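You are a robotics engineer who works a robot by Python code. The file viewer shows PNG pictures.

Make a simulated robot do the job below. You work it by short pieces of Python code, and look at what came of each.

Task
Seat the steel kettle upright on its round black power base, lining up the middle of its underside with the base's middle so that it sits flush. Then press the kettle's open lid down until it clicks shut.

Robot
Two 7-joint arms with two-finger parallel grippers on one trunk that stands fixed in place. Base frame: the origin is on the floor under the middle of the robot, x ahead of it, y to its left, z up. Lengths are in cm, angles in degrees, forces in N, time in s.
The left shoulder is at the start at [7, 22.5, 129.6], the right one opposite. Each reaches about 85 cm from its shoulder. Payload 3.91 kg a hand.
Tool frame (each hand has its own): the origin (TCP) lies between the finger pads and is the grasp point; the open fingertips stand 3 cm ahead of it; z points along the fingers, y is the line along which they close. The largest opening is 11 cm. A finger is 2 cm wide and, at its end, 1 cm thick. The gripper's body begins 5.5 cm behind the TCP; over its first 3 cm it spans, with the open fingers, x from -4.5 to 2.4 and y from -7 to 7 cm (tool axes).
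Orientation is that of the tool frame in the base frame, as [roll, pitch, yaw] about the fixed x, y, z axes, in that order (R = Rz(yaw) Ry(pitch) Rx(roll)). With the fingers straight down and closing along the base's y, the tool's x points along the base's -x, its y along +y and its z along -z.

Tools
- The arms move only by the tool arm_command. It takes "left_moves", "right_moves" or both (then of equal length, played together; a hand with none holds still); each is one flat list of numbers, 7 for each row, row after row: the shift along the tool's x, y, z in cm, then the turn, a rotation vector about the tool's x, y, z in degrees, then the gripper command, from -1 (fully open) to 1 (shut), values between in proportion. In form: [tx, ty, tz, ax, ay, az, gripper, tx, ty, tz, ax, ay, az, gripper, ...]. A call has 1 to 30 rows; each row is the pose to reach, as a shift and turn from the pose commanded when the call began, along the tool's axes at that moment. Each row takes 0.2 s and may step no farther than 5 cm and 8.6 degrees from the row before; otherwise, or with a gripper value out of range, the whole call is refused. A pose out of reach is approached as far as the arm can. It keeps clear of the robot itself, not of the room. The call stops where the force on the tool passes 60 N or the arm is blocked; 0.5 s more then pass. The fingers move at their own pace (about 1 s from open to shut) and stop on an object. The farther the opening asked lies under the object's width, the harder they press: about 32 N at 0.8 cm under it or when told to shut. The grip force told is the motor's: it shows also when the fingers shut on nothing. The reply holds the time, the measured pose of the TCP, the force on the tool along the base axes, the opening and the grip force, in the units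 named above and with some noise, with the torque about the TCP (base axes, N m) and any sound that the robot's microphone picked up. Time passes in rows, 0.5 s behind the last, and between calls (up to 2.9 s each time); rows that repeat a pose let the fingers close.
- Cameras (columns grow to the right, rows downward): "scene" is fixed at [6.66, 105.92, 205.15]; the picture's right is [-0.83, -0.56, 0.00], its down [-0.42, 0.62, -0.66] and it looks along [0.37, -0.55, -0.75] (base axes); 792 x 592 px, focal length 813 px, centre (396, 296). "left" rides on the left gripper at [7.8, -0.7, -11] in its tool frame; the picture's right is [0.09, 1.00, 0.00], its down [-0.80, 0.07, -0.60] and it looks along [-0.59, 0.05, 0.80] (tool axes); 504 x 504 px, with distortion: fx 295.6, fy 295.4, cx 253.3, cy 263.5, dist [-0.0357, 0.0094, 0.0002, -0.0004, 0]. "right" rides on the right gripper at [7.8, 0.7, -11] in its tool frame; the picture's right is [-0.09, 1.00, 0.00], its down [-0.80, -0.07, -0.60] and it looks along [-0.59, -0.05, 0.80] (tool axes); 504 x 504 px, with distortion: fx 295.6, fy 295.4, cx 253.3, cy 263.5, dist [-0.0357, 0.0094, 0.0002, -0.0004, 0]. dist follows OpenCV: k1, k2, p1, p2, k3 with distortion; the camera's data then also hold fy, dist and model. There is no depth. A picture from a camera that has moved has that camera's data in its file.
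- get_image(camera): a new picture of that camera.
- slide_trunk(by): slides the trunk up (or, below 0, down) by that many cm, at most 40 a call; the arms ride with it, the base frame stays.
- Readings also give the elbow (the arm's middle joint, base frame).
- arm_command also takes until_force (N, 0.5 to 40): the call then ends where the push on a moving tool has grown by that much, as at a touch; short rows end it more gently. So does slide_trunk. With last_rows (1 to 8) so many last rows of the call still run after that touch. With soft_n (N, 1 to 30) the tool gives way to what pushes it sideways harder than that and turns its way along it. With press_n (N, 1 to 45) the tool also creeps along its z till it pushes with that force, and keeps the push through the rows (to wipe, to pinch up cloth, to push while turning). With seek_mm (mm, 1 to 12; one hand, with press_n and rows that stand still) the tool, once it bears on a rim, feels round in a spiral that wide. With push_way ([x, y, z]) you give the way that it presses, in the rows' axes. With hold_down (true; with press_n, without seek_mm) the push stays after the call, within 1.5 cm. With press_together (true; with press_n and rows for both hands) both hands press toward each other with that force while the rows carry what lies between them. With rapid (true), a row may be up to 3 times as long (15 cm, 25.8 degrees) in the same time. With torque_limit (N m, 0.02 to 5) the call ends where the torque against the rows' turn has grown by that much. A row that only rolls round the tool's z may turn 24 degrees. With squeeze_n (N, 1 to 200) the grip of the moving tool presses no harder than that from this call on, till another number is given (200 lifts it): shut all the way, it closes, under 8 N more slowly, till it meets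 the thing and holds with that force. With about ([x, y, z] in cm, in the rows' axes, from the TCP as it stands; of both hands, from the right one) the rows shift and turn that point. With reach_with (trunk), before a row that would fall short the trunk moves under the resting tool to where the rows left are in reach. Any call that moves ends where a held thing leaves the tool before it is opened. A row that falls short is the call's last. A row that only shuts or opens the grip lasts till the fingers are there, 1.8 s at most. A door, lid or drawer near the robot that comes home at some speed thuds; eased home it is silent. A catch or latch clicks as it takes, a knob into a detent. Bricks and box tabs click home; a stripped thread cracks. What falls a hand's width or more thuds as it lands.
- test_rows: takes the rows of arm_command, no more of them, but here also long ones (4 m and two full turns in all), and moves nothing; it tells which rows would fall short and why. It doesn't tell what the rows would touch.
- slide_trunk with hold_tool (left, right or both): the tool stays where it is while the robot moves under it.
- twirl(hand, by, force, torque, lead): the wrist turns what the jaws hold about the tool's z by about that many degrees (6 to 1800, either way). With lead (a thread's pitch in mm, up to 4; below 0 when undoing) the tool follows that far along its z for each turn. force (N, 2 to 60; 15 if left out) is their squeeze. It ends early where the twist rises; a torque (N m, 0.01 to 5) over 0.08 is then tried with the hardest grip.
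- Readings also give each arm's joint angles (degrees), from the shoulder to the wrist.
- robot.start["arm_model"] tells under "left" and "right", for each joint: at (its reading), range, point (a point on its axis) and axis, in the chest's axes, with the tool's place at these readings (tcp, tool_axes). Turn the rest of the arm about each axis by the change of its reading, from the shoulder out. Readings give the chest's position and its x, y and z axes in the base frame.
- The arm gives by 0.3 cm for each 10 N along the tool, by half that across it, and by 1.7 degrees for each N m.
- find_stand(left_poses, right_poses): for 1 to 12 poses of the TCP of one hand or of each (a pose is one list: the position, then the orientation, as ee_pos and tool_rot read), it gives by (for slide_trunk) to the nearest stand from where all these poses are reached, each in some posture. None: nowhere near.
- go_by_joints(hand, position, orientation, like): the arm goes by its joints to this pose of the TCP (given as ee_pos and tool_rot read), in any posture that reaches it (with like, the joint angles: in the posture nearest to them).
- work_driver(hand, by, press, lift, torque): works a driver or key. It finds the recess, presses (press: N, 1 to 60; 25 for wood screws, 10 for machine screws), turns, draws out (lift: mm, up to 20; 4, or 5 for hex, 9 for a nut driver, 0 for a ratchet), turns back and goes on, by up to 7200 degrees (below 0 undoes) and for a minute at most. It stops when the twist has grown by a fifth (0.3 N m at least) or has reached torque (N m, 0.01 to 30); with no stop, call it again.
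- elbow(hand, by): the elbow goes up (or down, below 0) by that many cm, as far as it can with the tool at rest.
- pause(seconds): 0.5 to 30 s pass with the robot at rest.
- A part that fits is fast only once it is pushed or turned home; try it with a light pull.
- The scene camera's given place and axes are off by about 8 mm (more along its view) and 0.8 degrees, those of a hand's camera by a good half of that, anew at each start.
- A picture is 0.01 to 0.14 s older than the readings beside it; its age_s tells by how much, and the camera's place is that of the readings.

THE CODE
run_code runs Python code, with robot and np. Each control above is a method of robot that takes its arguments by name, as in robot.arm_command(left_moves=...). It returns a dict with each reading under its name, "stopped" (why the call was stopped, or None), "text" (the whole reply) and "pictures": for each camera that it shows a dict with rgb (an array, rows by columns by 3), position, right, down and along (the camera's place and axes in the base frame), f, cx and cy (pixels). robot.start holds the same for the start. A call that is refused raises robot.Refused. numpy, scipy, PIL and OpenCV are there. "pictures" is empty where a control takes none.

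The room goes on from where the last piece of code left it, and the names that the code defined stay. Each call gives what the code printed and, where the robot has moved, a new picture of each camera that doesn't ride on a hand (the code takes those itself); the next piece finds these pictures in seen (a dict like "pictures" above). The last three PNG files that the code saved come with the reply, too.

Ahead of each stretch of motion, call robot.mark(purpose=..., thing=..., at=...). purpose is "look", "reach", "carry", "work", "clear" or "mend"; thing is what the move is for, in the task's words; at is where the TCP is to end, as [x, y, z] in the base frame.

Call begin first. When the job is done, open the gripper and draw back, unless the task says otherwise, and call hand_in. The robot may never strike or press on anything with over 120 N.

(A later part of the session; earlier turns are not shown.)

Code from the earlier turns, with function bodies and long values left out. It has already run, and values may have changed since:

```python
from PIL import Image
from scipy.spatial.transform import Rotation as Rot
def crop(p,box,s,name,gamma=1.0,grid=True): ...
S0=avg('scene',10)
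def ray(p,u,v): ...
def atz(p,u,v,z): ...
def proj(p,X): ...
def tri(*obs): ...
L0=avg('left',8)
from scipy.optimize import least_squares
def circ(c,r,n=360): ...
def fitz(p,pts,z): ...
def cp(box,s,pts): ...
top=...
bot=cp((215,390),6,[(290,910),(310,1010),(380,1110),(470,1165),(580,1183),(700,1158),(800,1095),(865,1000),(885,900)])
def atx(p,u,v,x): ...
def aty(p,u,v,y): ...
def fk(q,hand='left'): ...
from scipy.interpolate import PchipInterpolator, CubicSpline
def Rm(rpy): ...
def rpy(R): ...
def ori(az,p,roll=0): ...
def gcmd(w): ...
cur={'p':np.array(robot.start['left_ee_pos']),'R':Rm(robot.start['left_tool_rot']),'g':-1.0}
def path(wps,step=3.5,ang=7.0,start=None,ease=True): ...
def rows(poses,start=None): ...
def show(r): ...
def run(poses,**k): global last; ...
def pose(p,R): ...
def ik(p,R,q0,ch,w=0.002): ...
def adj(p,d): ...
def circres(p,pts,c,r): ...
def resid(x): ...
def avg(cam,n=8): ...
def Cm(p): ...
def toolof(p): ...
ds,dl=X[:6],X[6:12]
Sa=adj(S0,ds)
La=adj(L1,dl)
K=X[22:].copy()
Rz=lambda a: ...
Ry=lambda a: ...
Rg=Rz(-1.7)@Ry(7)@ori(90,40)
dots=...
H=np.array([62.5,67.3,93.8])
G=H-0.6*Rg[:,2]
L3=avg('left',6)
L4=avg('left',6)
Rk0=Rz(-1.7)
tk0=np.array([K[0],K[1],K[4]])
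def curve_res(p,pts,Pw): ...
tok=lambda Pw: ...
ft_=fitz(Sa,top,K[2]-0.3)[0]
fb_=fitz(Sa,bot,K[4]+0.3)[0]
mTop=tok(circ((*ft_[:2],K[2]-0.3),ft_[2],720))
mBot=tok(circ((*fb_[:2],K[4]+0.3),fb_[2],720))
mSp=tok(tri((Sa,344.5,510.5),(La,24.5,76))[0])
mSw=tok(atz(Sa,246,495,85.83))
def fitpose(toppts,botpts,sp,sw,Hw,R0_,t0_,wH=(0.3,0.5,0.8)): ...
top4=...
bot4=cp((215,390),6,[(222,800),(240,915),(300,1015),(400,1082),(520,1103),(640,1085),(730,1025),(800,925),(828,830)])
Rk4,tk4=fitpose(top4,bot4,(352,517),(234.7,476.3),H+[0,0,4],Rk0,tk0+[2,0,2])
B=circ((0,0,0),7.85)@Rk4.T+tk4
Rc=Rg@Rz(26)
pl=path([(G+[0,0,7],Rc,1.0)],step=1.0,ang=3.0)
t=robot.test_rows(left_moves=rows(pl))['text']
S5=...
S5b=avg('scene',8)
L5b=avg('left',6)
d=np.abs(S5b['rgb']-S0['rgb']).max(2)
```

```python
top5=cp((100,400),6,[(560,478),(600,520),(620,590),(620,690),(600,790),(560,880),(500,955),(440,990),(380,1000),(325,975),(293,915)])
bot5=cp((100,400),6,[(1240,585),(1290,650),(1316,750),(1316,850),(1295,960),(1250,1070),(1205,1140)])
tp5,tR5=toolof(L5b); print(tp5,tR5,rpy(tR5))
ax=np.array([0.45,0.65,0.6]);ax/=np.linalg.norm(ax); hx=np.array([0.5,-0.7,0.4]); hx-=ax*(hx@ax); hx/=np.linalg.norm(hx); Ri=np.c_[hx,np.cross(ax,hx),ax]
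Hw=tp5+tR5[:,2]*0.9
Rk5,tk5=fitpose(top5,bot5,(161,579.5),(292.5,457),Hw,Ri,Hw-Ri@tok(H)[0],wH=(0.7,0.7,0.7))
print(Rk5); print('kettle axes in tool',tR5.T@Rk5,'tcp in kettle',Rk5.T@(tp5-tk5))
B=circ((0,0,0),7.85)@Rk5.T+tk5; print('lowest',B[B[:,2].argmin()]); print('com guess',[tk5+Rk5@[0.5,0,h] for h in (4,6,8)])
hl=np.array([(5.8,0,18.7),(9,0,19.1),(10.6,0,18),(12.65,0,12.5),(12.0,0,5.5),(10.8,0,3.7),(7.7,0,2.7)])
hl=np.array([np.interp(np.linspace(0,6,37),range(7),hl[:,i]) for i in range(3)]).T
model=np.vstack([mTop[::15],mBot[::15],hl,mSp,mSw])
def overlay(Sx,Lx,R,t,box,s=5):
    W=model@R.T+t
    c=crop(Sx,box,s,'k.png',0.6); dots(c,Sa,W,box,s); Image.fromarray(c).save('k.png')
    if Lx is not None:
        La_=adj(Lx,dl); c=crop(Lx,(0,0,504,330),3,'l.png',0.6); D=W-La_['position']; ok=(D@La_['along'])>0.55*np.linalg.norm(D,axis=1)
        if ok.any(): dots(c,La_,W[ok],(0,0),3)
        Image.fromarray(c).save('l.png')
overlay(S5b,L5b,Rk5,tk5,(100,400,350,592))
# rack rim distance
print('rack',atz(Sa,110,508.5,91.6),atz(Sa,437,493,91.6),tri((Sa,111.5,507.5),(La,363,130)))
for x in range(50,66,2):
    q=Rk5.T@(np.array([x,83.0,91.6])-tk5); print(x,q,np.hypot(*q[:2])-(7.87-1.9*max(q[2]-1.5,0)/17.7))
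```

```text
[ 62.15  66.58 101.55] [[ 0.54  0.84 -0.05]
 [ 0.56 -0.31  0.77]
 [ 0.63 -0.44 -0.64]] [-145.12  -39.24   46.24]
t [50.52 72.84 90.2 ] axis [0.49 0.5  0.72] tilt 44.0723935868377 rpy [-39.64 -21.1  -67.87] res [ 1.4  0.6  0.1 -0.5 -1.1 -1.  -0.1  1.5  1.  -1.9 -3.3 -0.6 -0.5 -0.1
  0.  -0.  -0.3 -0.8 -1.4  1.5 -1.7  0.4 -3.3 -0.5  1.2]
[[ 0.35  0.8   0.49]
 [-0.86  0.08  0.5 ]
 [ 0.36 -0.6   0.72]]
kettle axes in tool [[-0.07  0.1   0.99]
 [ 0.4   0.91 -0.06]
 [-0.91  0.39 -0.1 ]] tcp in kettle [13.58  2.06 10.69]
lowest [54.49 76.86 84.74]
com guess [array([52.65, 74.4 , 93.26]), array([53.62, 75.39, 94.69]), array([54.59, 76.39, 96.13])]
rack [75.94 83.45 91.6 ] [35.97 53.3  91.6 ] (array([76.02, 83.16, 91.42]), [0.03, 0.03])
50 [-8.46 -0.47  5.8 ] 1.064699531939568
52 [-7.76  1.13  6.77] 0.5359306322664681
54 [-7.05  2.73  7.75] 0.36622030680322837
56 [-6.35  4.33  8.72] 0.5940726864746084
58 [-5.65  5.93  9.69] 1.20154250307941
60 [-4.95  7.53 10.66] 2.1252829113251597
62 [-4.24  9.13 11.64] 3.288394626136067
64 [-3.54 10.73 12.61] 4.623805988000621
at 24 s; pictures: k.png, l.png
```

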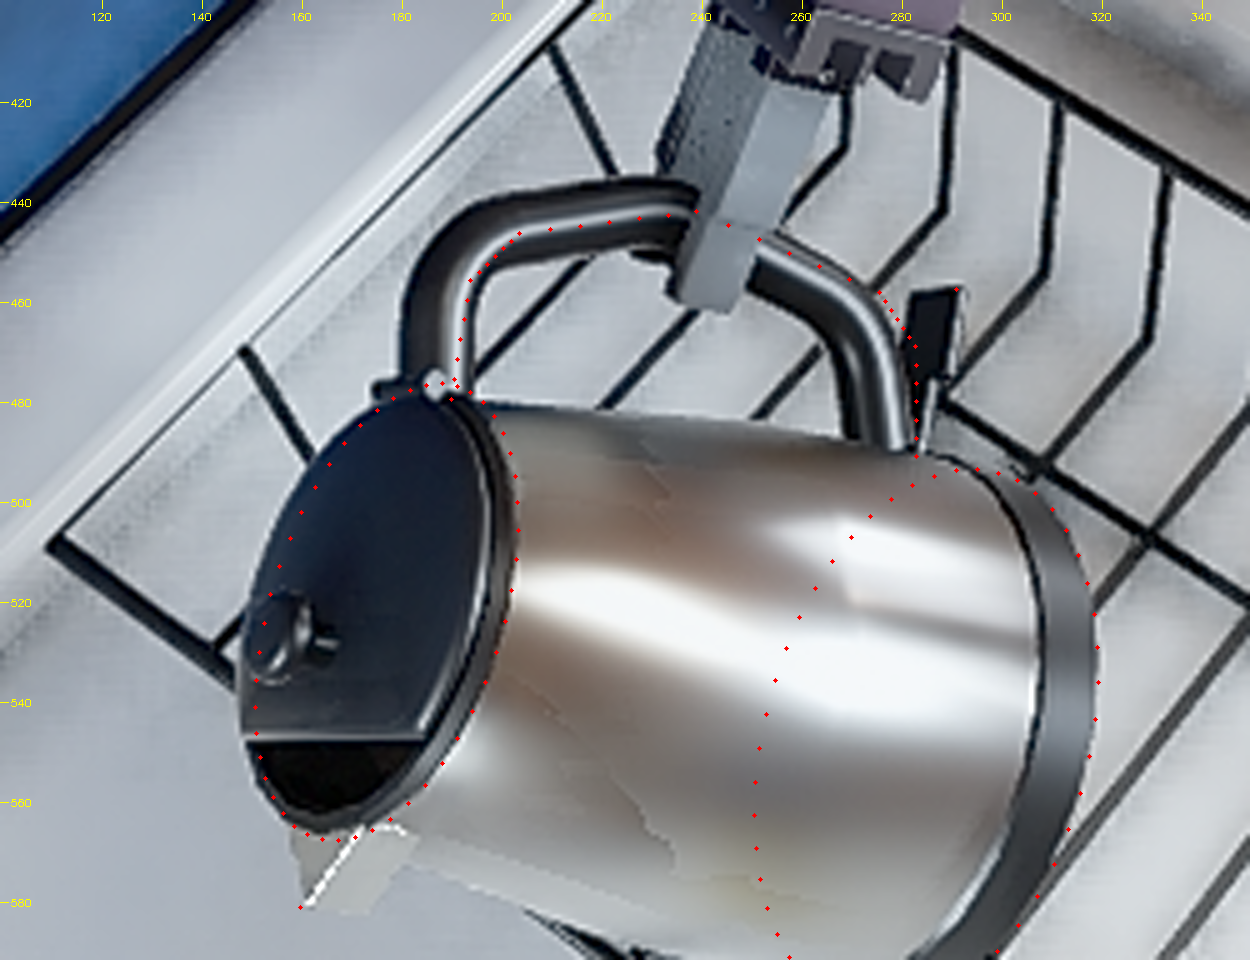

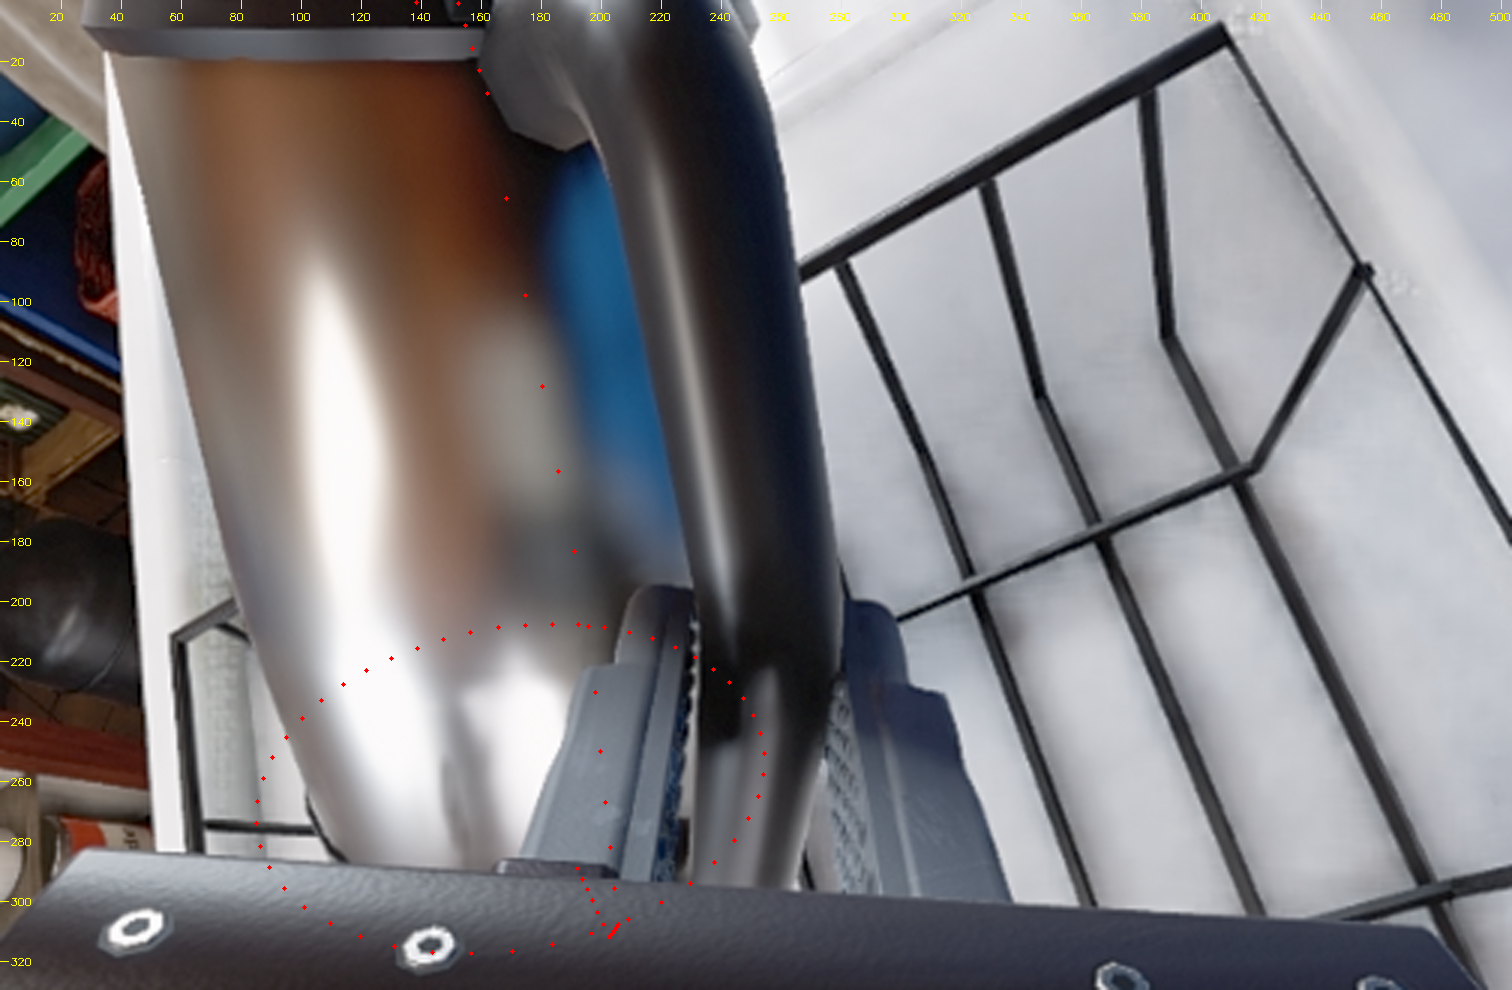

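```python
hk=np.array([(5.8,0,18.6),(8.9,0,19.0),(10.5,0,18.0),(12.7,0,12.5),(11.9,0,5.6),(10.6,0,3.9),(7.7,0,2.9)])
hd=np.array([np.interp(np.linspace(0,6,400),range(7),hk[:,i]) for i in range(3)]).T
def open_res(p,pts,Pw):
    uv=proj(p,Pw); out=[]
    for q in np.array(pts):
        i=int(np.clip(np.argmin(np.linalg.norm(uv-q,axis=1)),1,len(uv)-2)); T=uv[i+1]-uv[i-1]; T/=np.linalg.norm(T); e=q-uv[i]; out.append(e[0]*T[1]-e[1]*T[0])
    return np.array(out)
def rad(z): return 7.85-1.9*np.clip(z-1.55,0,20)/17.0
def sil_res(p,pts,R,t):
    out=[]
    for u,v in pts:
        o,d=ray(p,u,v); s0=(t+R[:,2]*9-o)@d; s=np.linspace(s0-14,s0+14,600); Q=(o+s[:,None]*d-t)@R
        e=np.hypot(Q[:,0],Q[:,1])-rad(Q[:,2]); out.append(e.min()*p['f']/s[e.argmin()])
    return np.array(out)
La5=adj(L5b,dl)
hL=cp((0,0),3,[(748,870),(765,750),(765,640),(745,480),(718,330),(692,180)])
sL=cp((0,0),3,[(108,62),(186,370),(258,640),(305,780)])
hS=cp((100,400),6,[(525,430),(535,340),(595,280),(680,264),(790,252),(930,322),(1000,365),(1043,440),(1050,520)])
sS=cp((100,400),6,[(650,486),(800,497),(980,520),(520,1047),(620,1088),(740,1135)])
print('check sil on L1',sil_res(La,cp((0,0),3,[(170,390),(240,630),(290,760),(645,380),(682,600)]),Rk0,tk0))
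def f(x):
    R=Rot.from_rotvec(x[3:]).as_matrix()@Rk5; t=tk5+x[:3]; W=lambda M:M@R.T+t
    return np.r_[curve_res(Sa,top5,W(mTop)),curve_res(Sa,bot5,W(mBot)),proj(Sa,W(mSp))[0]-(161,579.5),proj(Sa,W(mSw))[0]-(291,457),open_res(Sa,hS,W(hd))/2,sil_res(Sa,sS,R,t),open_res(La5,hL,W(hd[120:280]))/3,sil_res(La5,sL,R,t)/3]
s=least_squares(f,np.array([.7,-.7,-1.3,0,0,0]),loss='soft_l1'); print(s.fun.round(1))
Rk5b=Rot.from_rotvec(s.x[3:]).as_matrix()@Rk5; tk5b=tk5+s.x[:3]
print(tk5b,Rk5b[:,2],np.degrees(np.arccos(Rk5b[2,2])),rpy(Rk5b)); print(tR5.T@Rk5b,'tcp in kettle',Rk5b.T@(tp5-tk5b))
B=circ((0,0,0),7.85)@Rk5b.T+tk5b; print('lowest',B[B[:,2].argmin()]); print('com guess',[tk5b+Rk5b@[0.7,0,h] for h in (5,7,9)])
print('handle in tool',(hk@Rk5b.T+tk5b-tp5)@tR5)
for x in range(50,60,2):
  for y,z in ((83.4,91.4),(82,88)):
    q=Rk5b.T@(np.array([x,y,z])-tk5b); print(x,z,q,round(np.hypot(*q[:2])-rad(q[2]),2))
print('rack floor bends',atz(La,333,184,83.7),atz(Sa,250,416,83.7),atz(La,343.5,210,83.7),atz(adj(L0,dl),224,213,83.7))
model=np.vstack([mTop[::15],mBot[::15],hd[::10],mSp,mSw])
overlay(S5b,L5b,Rk5b,tk5b,(100,400,350,592))
```

```text
check sil on L1 [-2.23  2.39  2.26  0.84  2.14]
[ 1.   0.3 -0.  -0.4 -0.9 -0.7  0.2  1.5  0.2 -3.1 -4.6 -0.2 -0.7 -0.8
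 -0.8 -1.1 -1.6 -2.3  3.2  1.3 -6.8  0.9  0.9  0.9  0.8  1.   0.5 -0.5
 -1.4 -1.5 -1.5  0.4  1.5  1.4  0.4  1.6  2.8  0.6  1.  -0.4  0.2 -0.1
 -0.3 -0.2 -0.1 -0.3 -1.2]
[51.13 72.33 89.02] [0.49 0.51 0.71] 44.513421797539145 [-41.66 -17.35 -62.39]
[[-0.05  0.1   0.99]
 [ 0.5   0.86 -0.06]
 [-0.86  0.49 -0.09]] tcp in kettle [13.48 -0.62 11.38]
lowest [55.02 76.35 83.52]
com guess [array([53.86, 74.27, 92.8 ]), array([54.84, 75.28, 94.22]), array([55.81, 76.29, 95.65])]
handle in tool [[ 7.61 -3.74  6.3 ]
 [ 7.86 -2.22  3.58]
 [ 6.79 -1.36  2.29]
 [ 1.22  0.08  0.88]
 [-5.61  0.1   2.19]
 [-7.23 -0.44  3.47]
 [-8.09 -1.83  6.07]]
50 91.4 [-9.15 -0.47  6.74] 1.89
50 88 [-8.98  1.45  3.61] 1.48
52 91.4 [-8.26  1.04  7.72] 1.17
52 88 [-8.09  2.96  4.58] 1.11
54 91.4 [-7.38  2.55  8.69] 0.75
54 88 [-7.21  4.46  5.55] 1.08
56 91.4 [-6.49  4.05  9.66] 0.71
56 88 [-6.32  5.97  6.53] 1.4
58 91.4 [-5.61  5.56 10.63] 1.06
58 88 [-5.44  7.48  7.5 ] 2.06
rack floor bends [73.6 80.3 83.7] [73.48 55.52 83.7 ] [74.32 74.78 83.7 ] [37.29 55.18 83.7 ]
at 24 s; pictures: k.png, l.png
```

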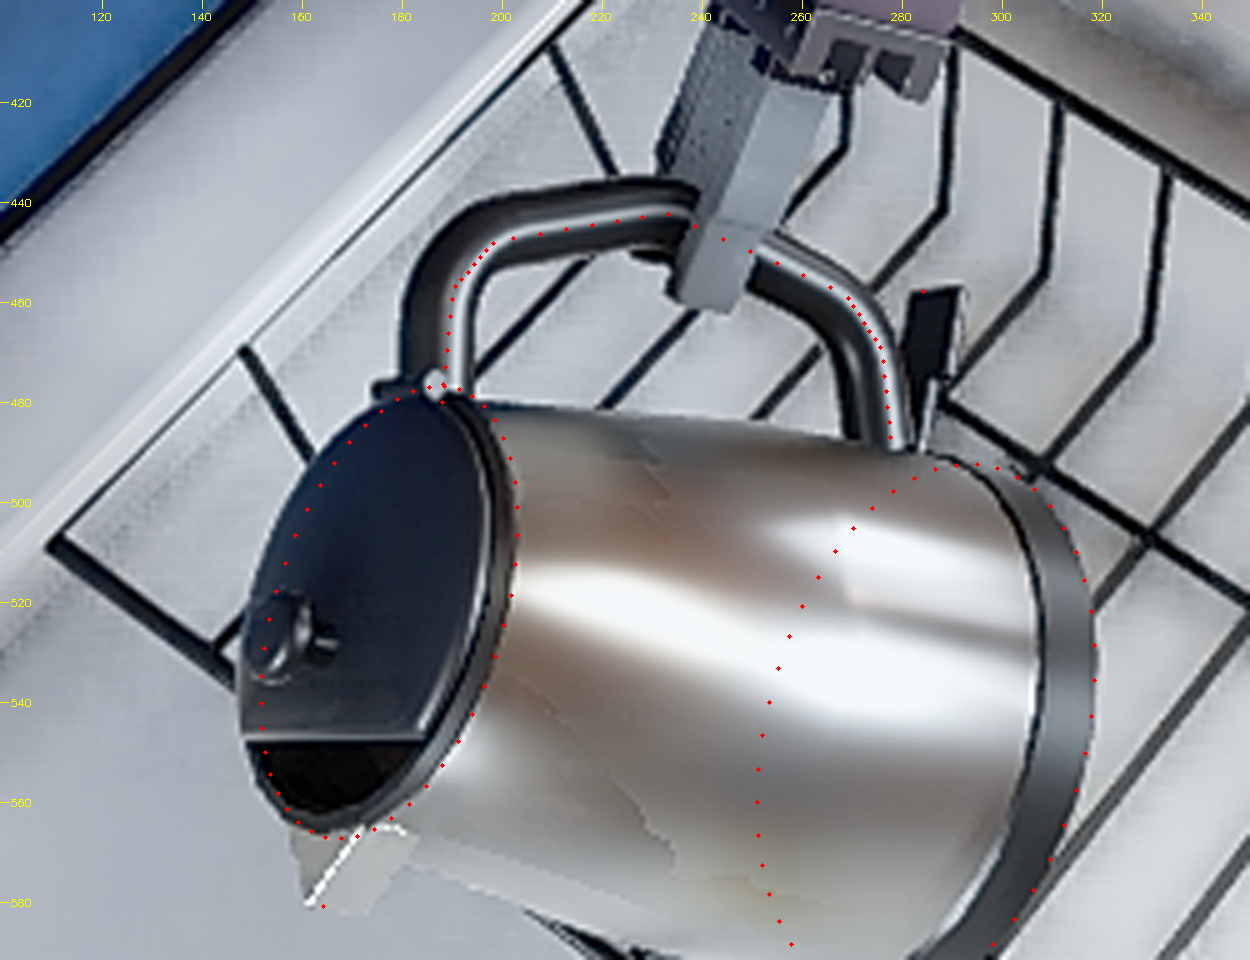

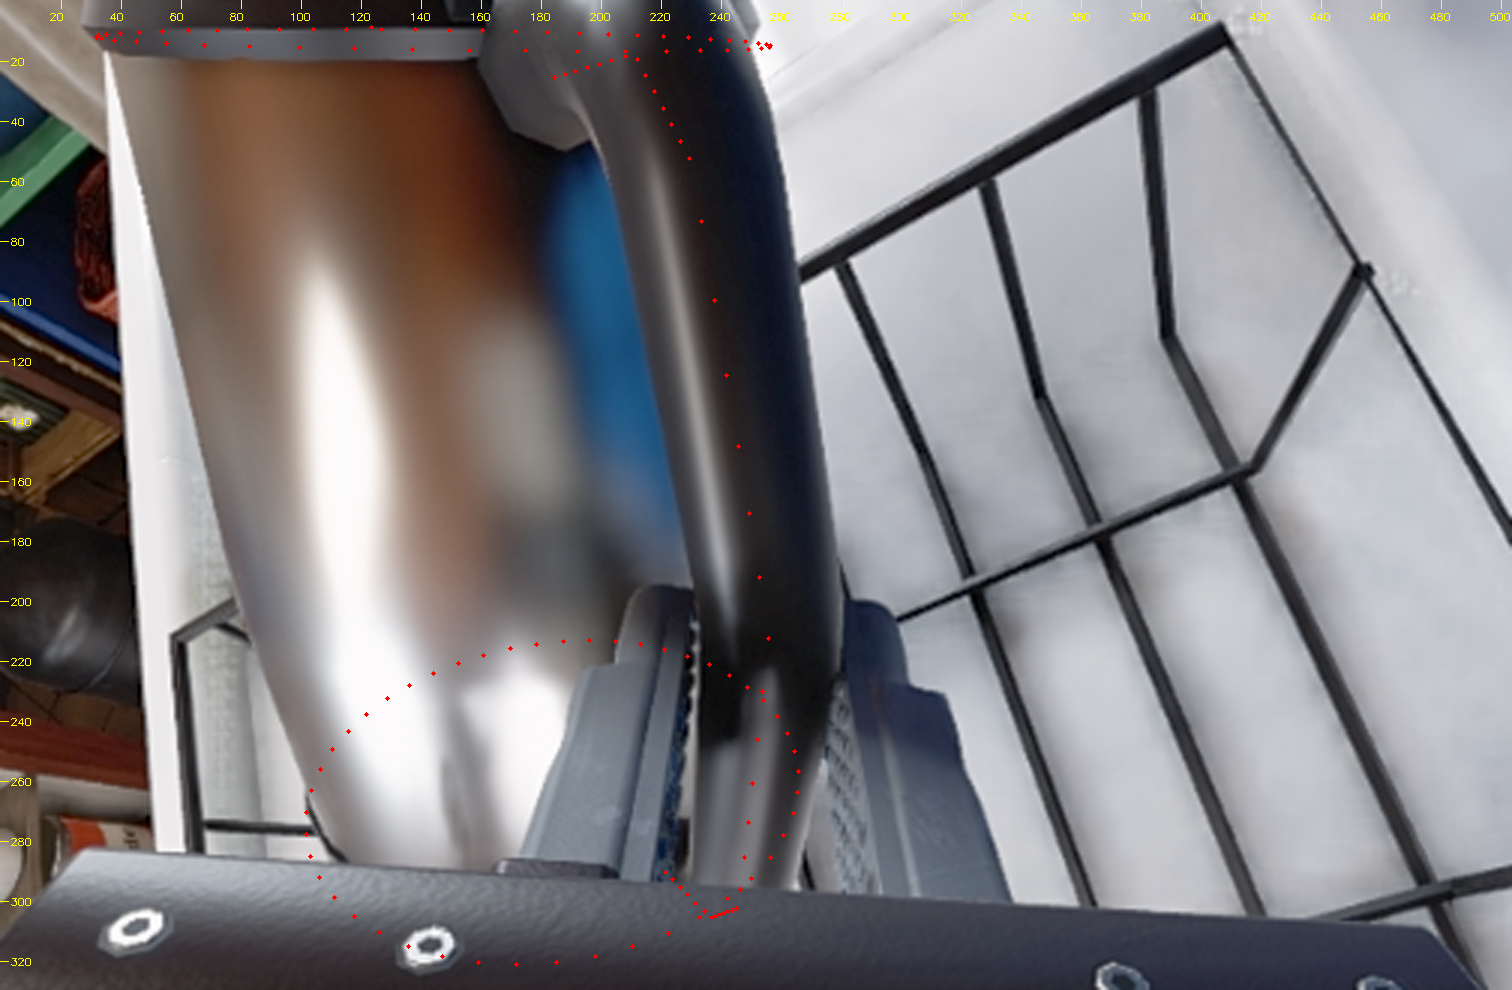

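```python
gk=np.array([12.55,0,11.3]); gt=tR5.T@(tk5b+Rk5b@gk-tp5); print(gt)
lean=np.array([Rk5b[:2,2],(0.22,0.44),(0.0,0.30),(-0.05,0.14),(0,0)])
T=np.r_[0,np.cumsum(np.linalg.norm(np.diff(lean,axis=0),axis=1))]; fl=CubicSpline(T/T[-1],lean,bc_type='natural')
R=Rk5b.copy(); t=tk5b.copy(); N=280; traj=[]
def low(R):
    a=R[:,2]; d=np.array([0,0,-1.])+a*a[2]; return 7.85*d/max(np.linalg.norm(d),1e-9)
Rrel=Rk5b.T@tR5
for i in range(1,N+1):
    s_=i/N; l=fl(s_); a=np.r_[l,np.sqrt(1-l@l)]; w=np.cross(R[:,2],a); dR=Rot.from_rotvec(w).as_matrix()
    c=t+low(R); t=c+dR@(t-c)+np.array([0,0,0.38/N]); R=dR@R
    if i%10==0:
        Rt=R@Rrel@Ry(-24*s_); traj.append((t+R@gk-Rt@gt,Rt,1.0,t.copy(),R.copy()))
for p,Rt,_,t_,R_ in traj[1::2]: print(p,Rt[:,2],'wrist',p-19*Rt[:,2],'k',t_,rpy(R_))
print(cur['p'],tp5,rpy(cur['R']),rpy(tR5))
print(robot.test_rows(left_moves=rows([x[:3] for x in traj]))['text'])
```

```text
[0.03 0.08 1.12]
[ 61.25  66.19 101.72] [-0.05  0.77 -0.63] wrist [ 62.15  51.53 113.76] k [50.89 72.07 88.67] [-37.39 -17.47 -62.29]
[ 60.4   65.84 101.84] [-0.04  0.77 -0.63] wrist [ 61.17  51.18 113.9 ] k [50.7  71.84 88.32] [-33.34 -17.66 -62.15]
[ 59.59  65.49 101.92] [-0.03  0.77 -0.64] wrist [ 60.21  50.86 114.02] k [50.55 71.63 87.99] [-29.43 -17.86 -62.02]
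[ 58.81  65.13 101.95] [-0.02  0.77 -0.64] wrist [ 59.25  50.52 114.09] k [50.43 71.44 87.66] [-25.59 -18.03 -61.92]
[ 58.05  64.73 101.93] [-0.01  0.77 -0.64] wrist [ 58.27  50.14 114.09] k [50.34 71.26 87.34] [-21.77 -18.12 -61.88]
[ 57.33  64.28 101.84] [ 0.    0.77 -0.64] wrist [ 57.3   49.67 113.98] k [50.28 71.1  87.03] [-17.97 -18.04 -61.91]
[ 56.65  63.75 101.64] [ 0.01  0.77 -0.63] wrist [ 56.37  49.06 113.69] k [50.24 70.96 86.71] [-14.25 -17.62 -62.03]
[ 56.07  63.11 101.31] [ 0.03  0.78 -0.62] wrist [ 55.54  48.26 113.16] k [50.22 70.82 86.39] [-10.67 -16.73 -62.24]
[ 55.61  62.33 100.8 ] [ 0.04  0.79 -0.61] wrist [ 54.86  47.24 112.33] k [50.22 70.7  86.03] [ -7.32 -15.21 -62.48]
[ 55.3   61.44 100.07] [ 0.05  0.81 -0.58] wrist [ 54.42  46.03 111.15] k [50.23 70.58 85.64] [ -4.33 -12.98 -62.71]
[55.19 60.52 99.16] [ 0.05  0.83 -0.56] wrist [ 54.27  44.77 109.75] k [50.25 70.49 85.23] [ -2.   -10.2  -62.87]
[55.29 59.66 98.12] [ 0.04  0.85 -0.53] wrist [ 54.47  43.59 108.22] k [50.27 70.42 84.8 ] [ -0.61  -7.02 -62.93]
[55.56 58.89 96.96] [ 0.03  0.86 -0.51] wrist [ 54.97  42.54 106.62] k [50.29 70.38 84.35] [ -0.08  -3.57 -62.95]
[55.9  58.21 95.71] [ 0.02  0.87 -0.49] wrist [ 55.6   41.61 104.96] k [50.29 70.37 83.89] [ -0.    -0.   -62.95]
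[ 62.53  66.84 101.18] [ 62.15  66.58 101.55] [-145.23  -39.05   46.36] [-145.12  -39.24   46.24]
every row is in reach
at 24 s; pictures: scene
```

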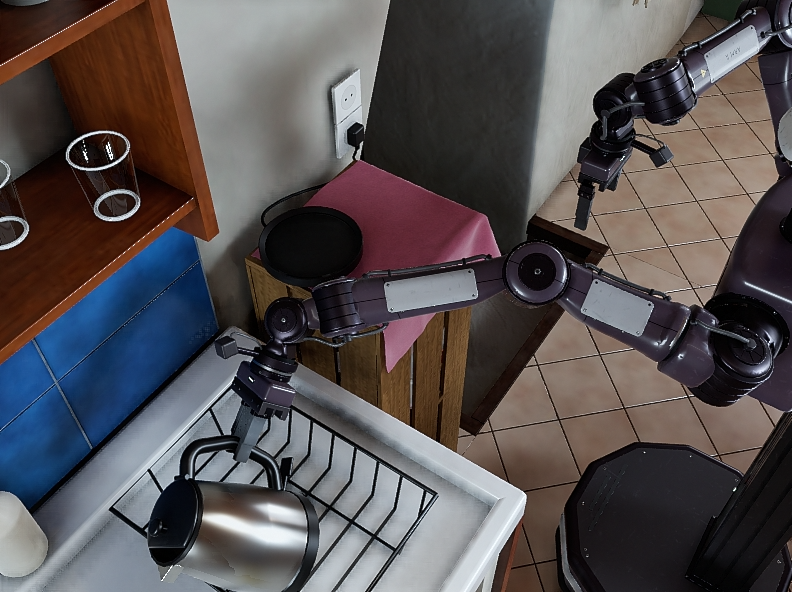

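```python
cur.update(p=tp5.copy(),R=Rot.from_matrix(tR5).as_matrix())
pl=[(p,Rot.from_matrix(R_).as_matrix(),g_) for p,R_,g_,_,_ in traj]
robot.mark(purpose='mend',thing='steel kettle',at=[float(v) for v in pl[19][0]])
r=run(pl[:20])
L6=avg('left',4); S6=avg('scene',6)
overlay(S6,L6,traj[19][4],traj[19][3],(180,380,400,592))
```

```text
t: 28.8
left_ee_pos: [55.27, 61.31, 99.97]
left_tool_rot: [-178.1, -54.7, 84.7]
left_force: [2.3, 0.6, -1.2]
left_moment: [0.32, 0.3, -0.17]
left_opening: 2.15
left_finger_force: 31.6
left_joint angles: [117.8, -9.4, 128.9, 82.5, -4.4, 28.4, 68.9]
left_elbow: [34.07, 19.44, 125.39]
left joints allow a turn about the tool's z of: [300.0, -120.0]
trunk travel left (down, up): [-62.1, 31.9]
chest position: [0.6, 0.21, 112.49]
at 29 s; pictures: scene, k.png, l.png
```

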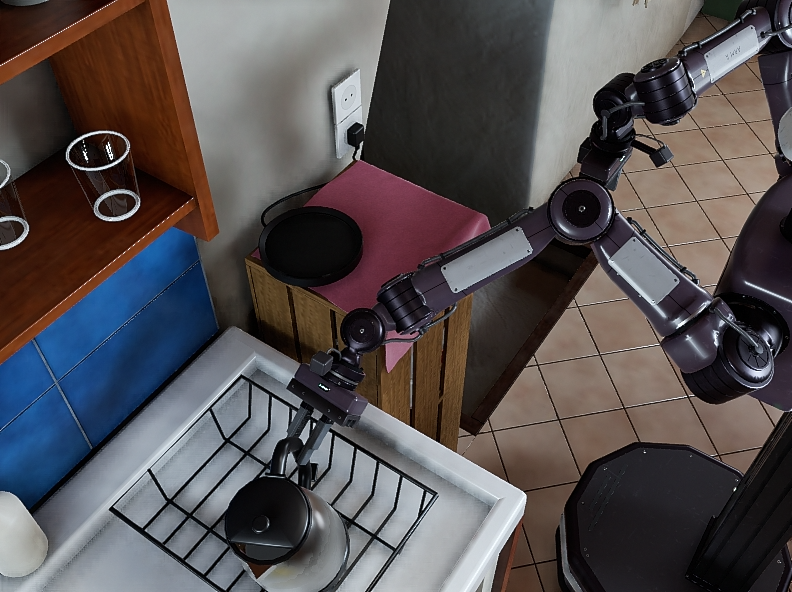

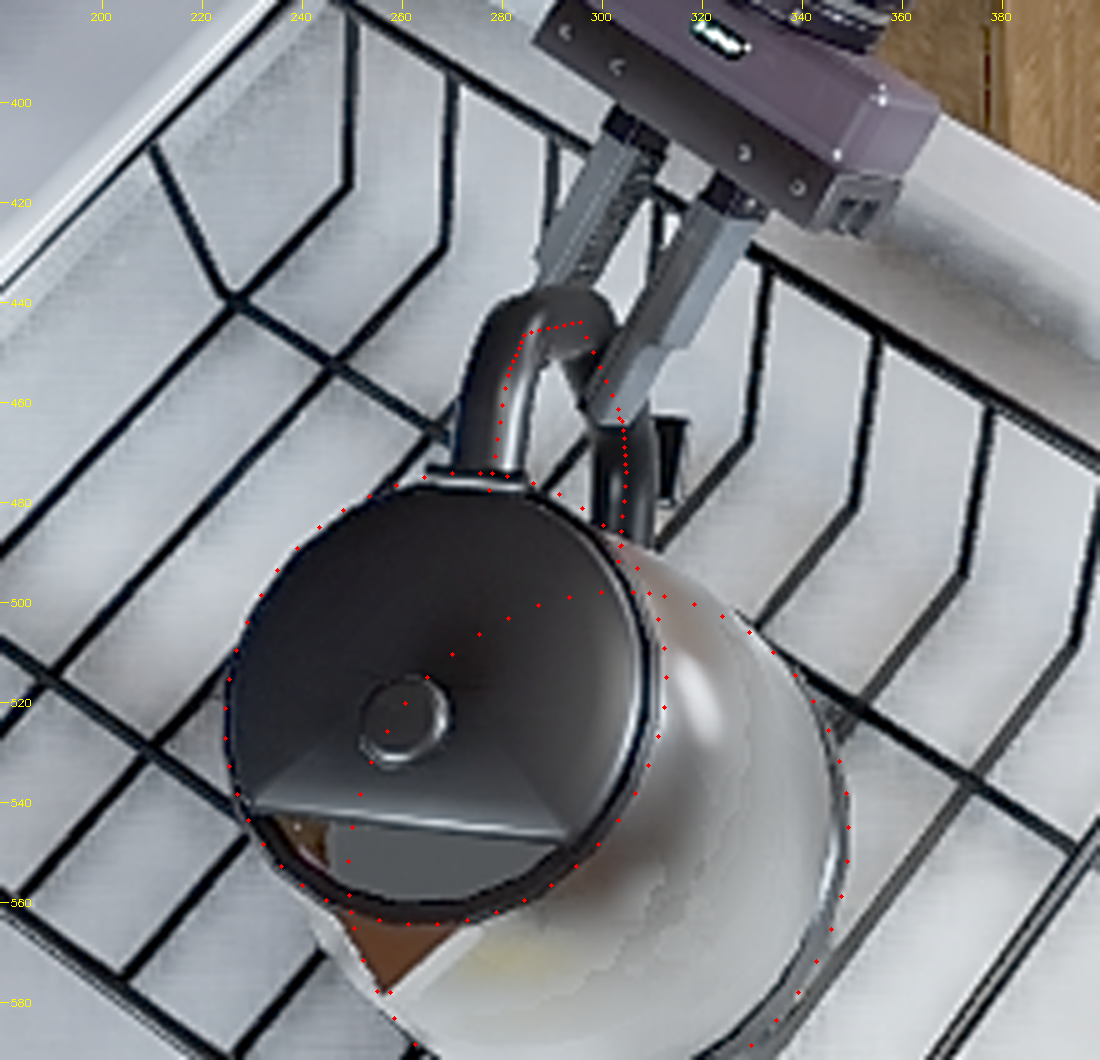

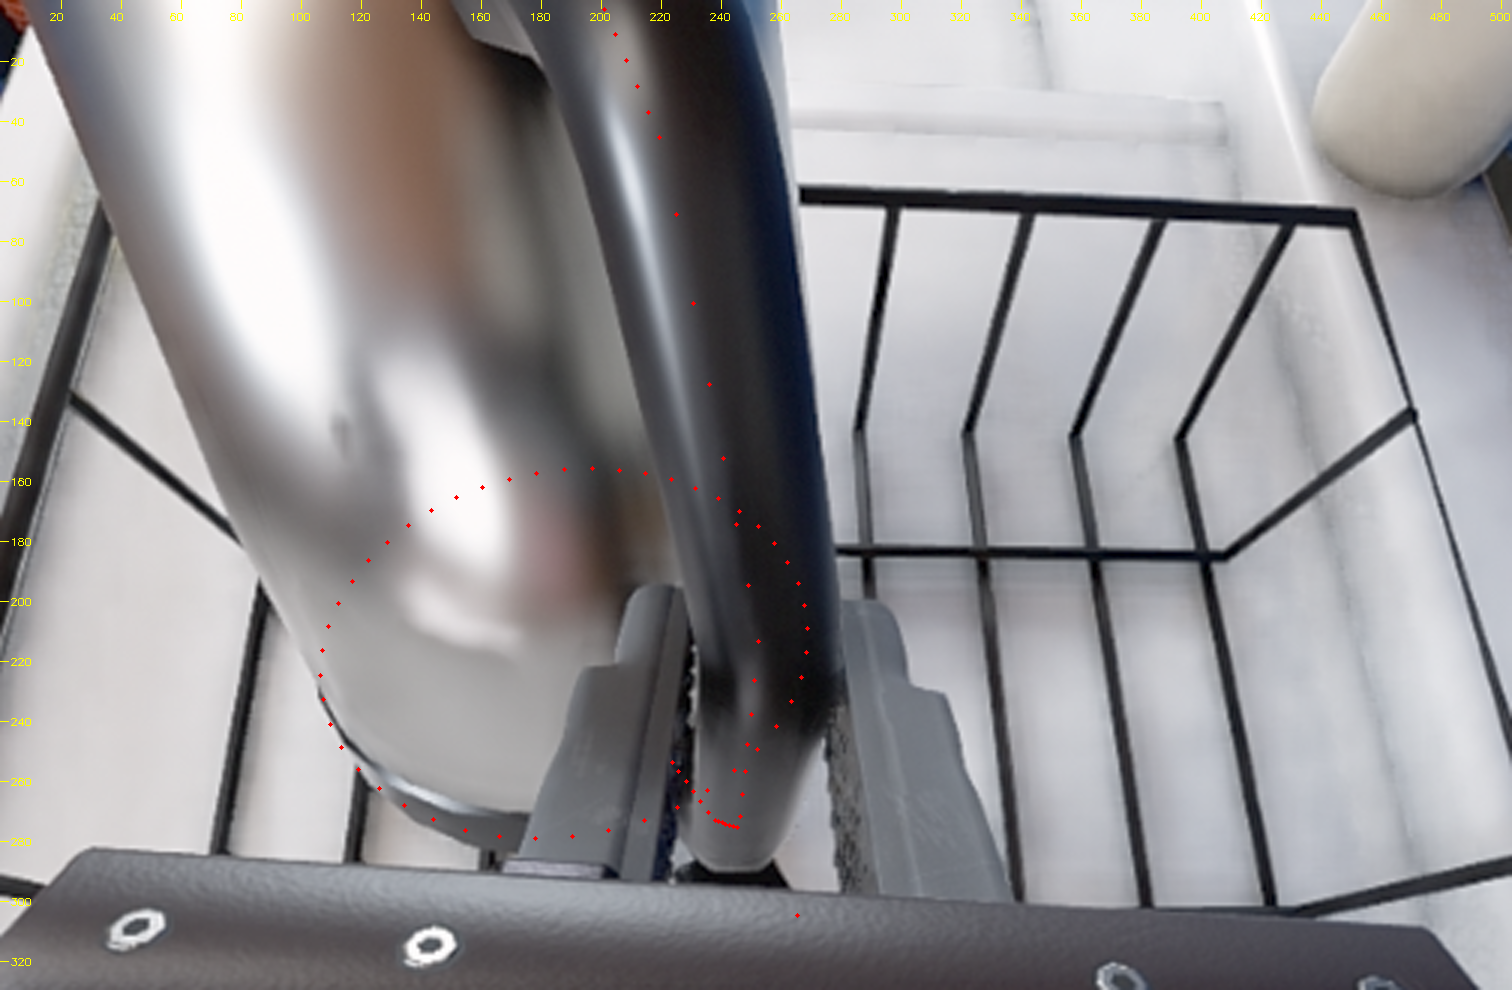

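```python
robot.mark(purpose='mend',thing='steel kettle',at=[float(v) for v in pl[-1][0]])
r=run(pl[20:])
L7=avg('left',4); S7=avg('scene',6)
overlay(S7,L7,traj[-1][4],traj[-1][3],(180,380,400,592))
```

```text
t: 30.8
left_ee_pos: [56.07, 57.99, 95.51]
left_tool_rot: [-172.2, -60.3, 80.6]
left_force: [1.1, -1.2, -2.4]
left_moment: [0.27, 0.33, -0.12]
left_opening: 2.16
left_finger_force: 31.6
left_joint angles: [109.6, -14.9, 130.7, 82.4, -11.3, 29.4, 74.2]
left_elbow: [35.1, 16.22, 121.33]
left joints allow a turn about the tool's z of: [50.0, -110.0]
trunk travel left (down, up): [-62.1, 31.9]
chest position: [0.63, 0.18, 112.48]
at 31 s; pictures: scene, k.png, l.png
```

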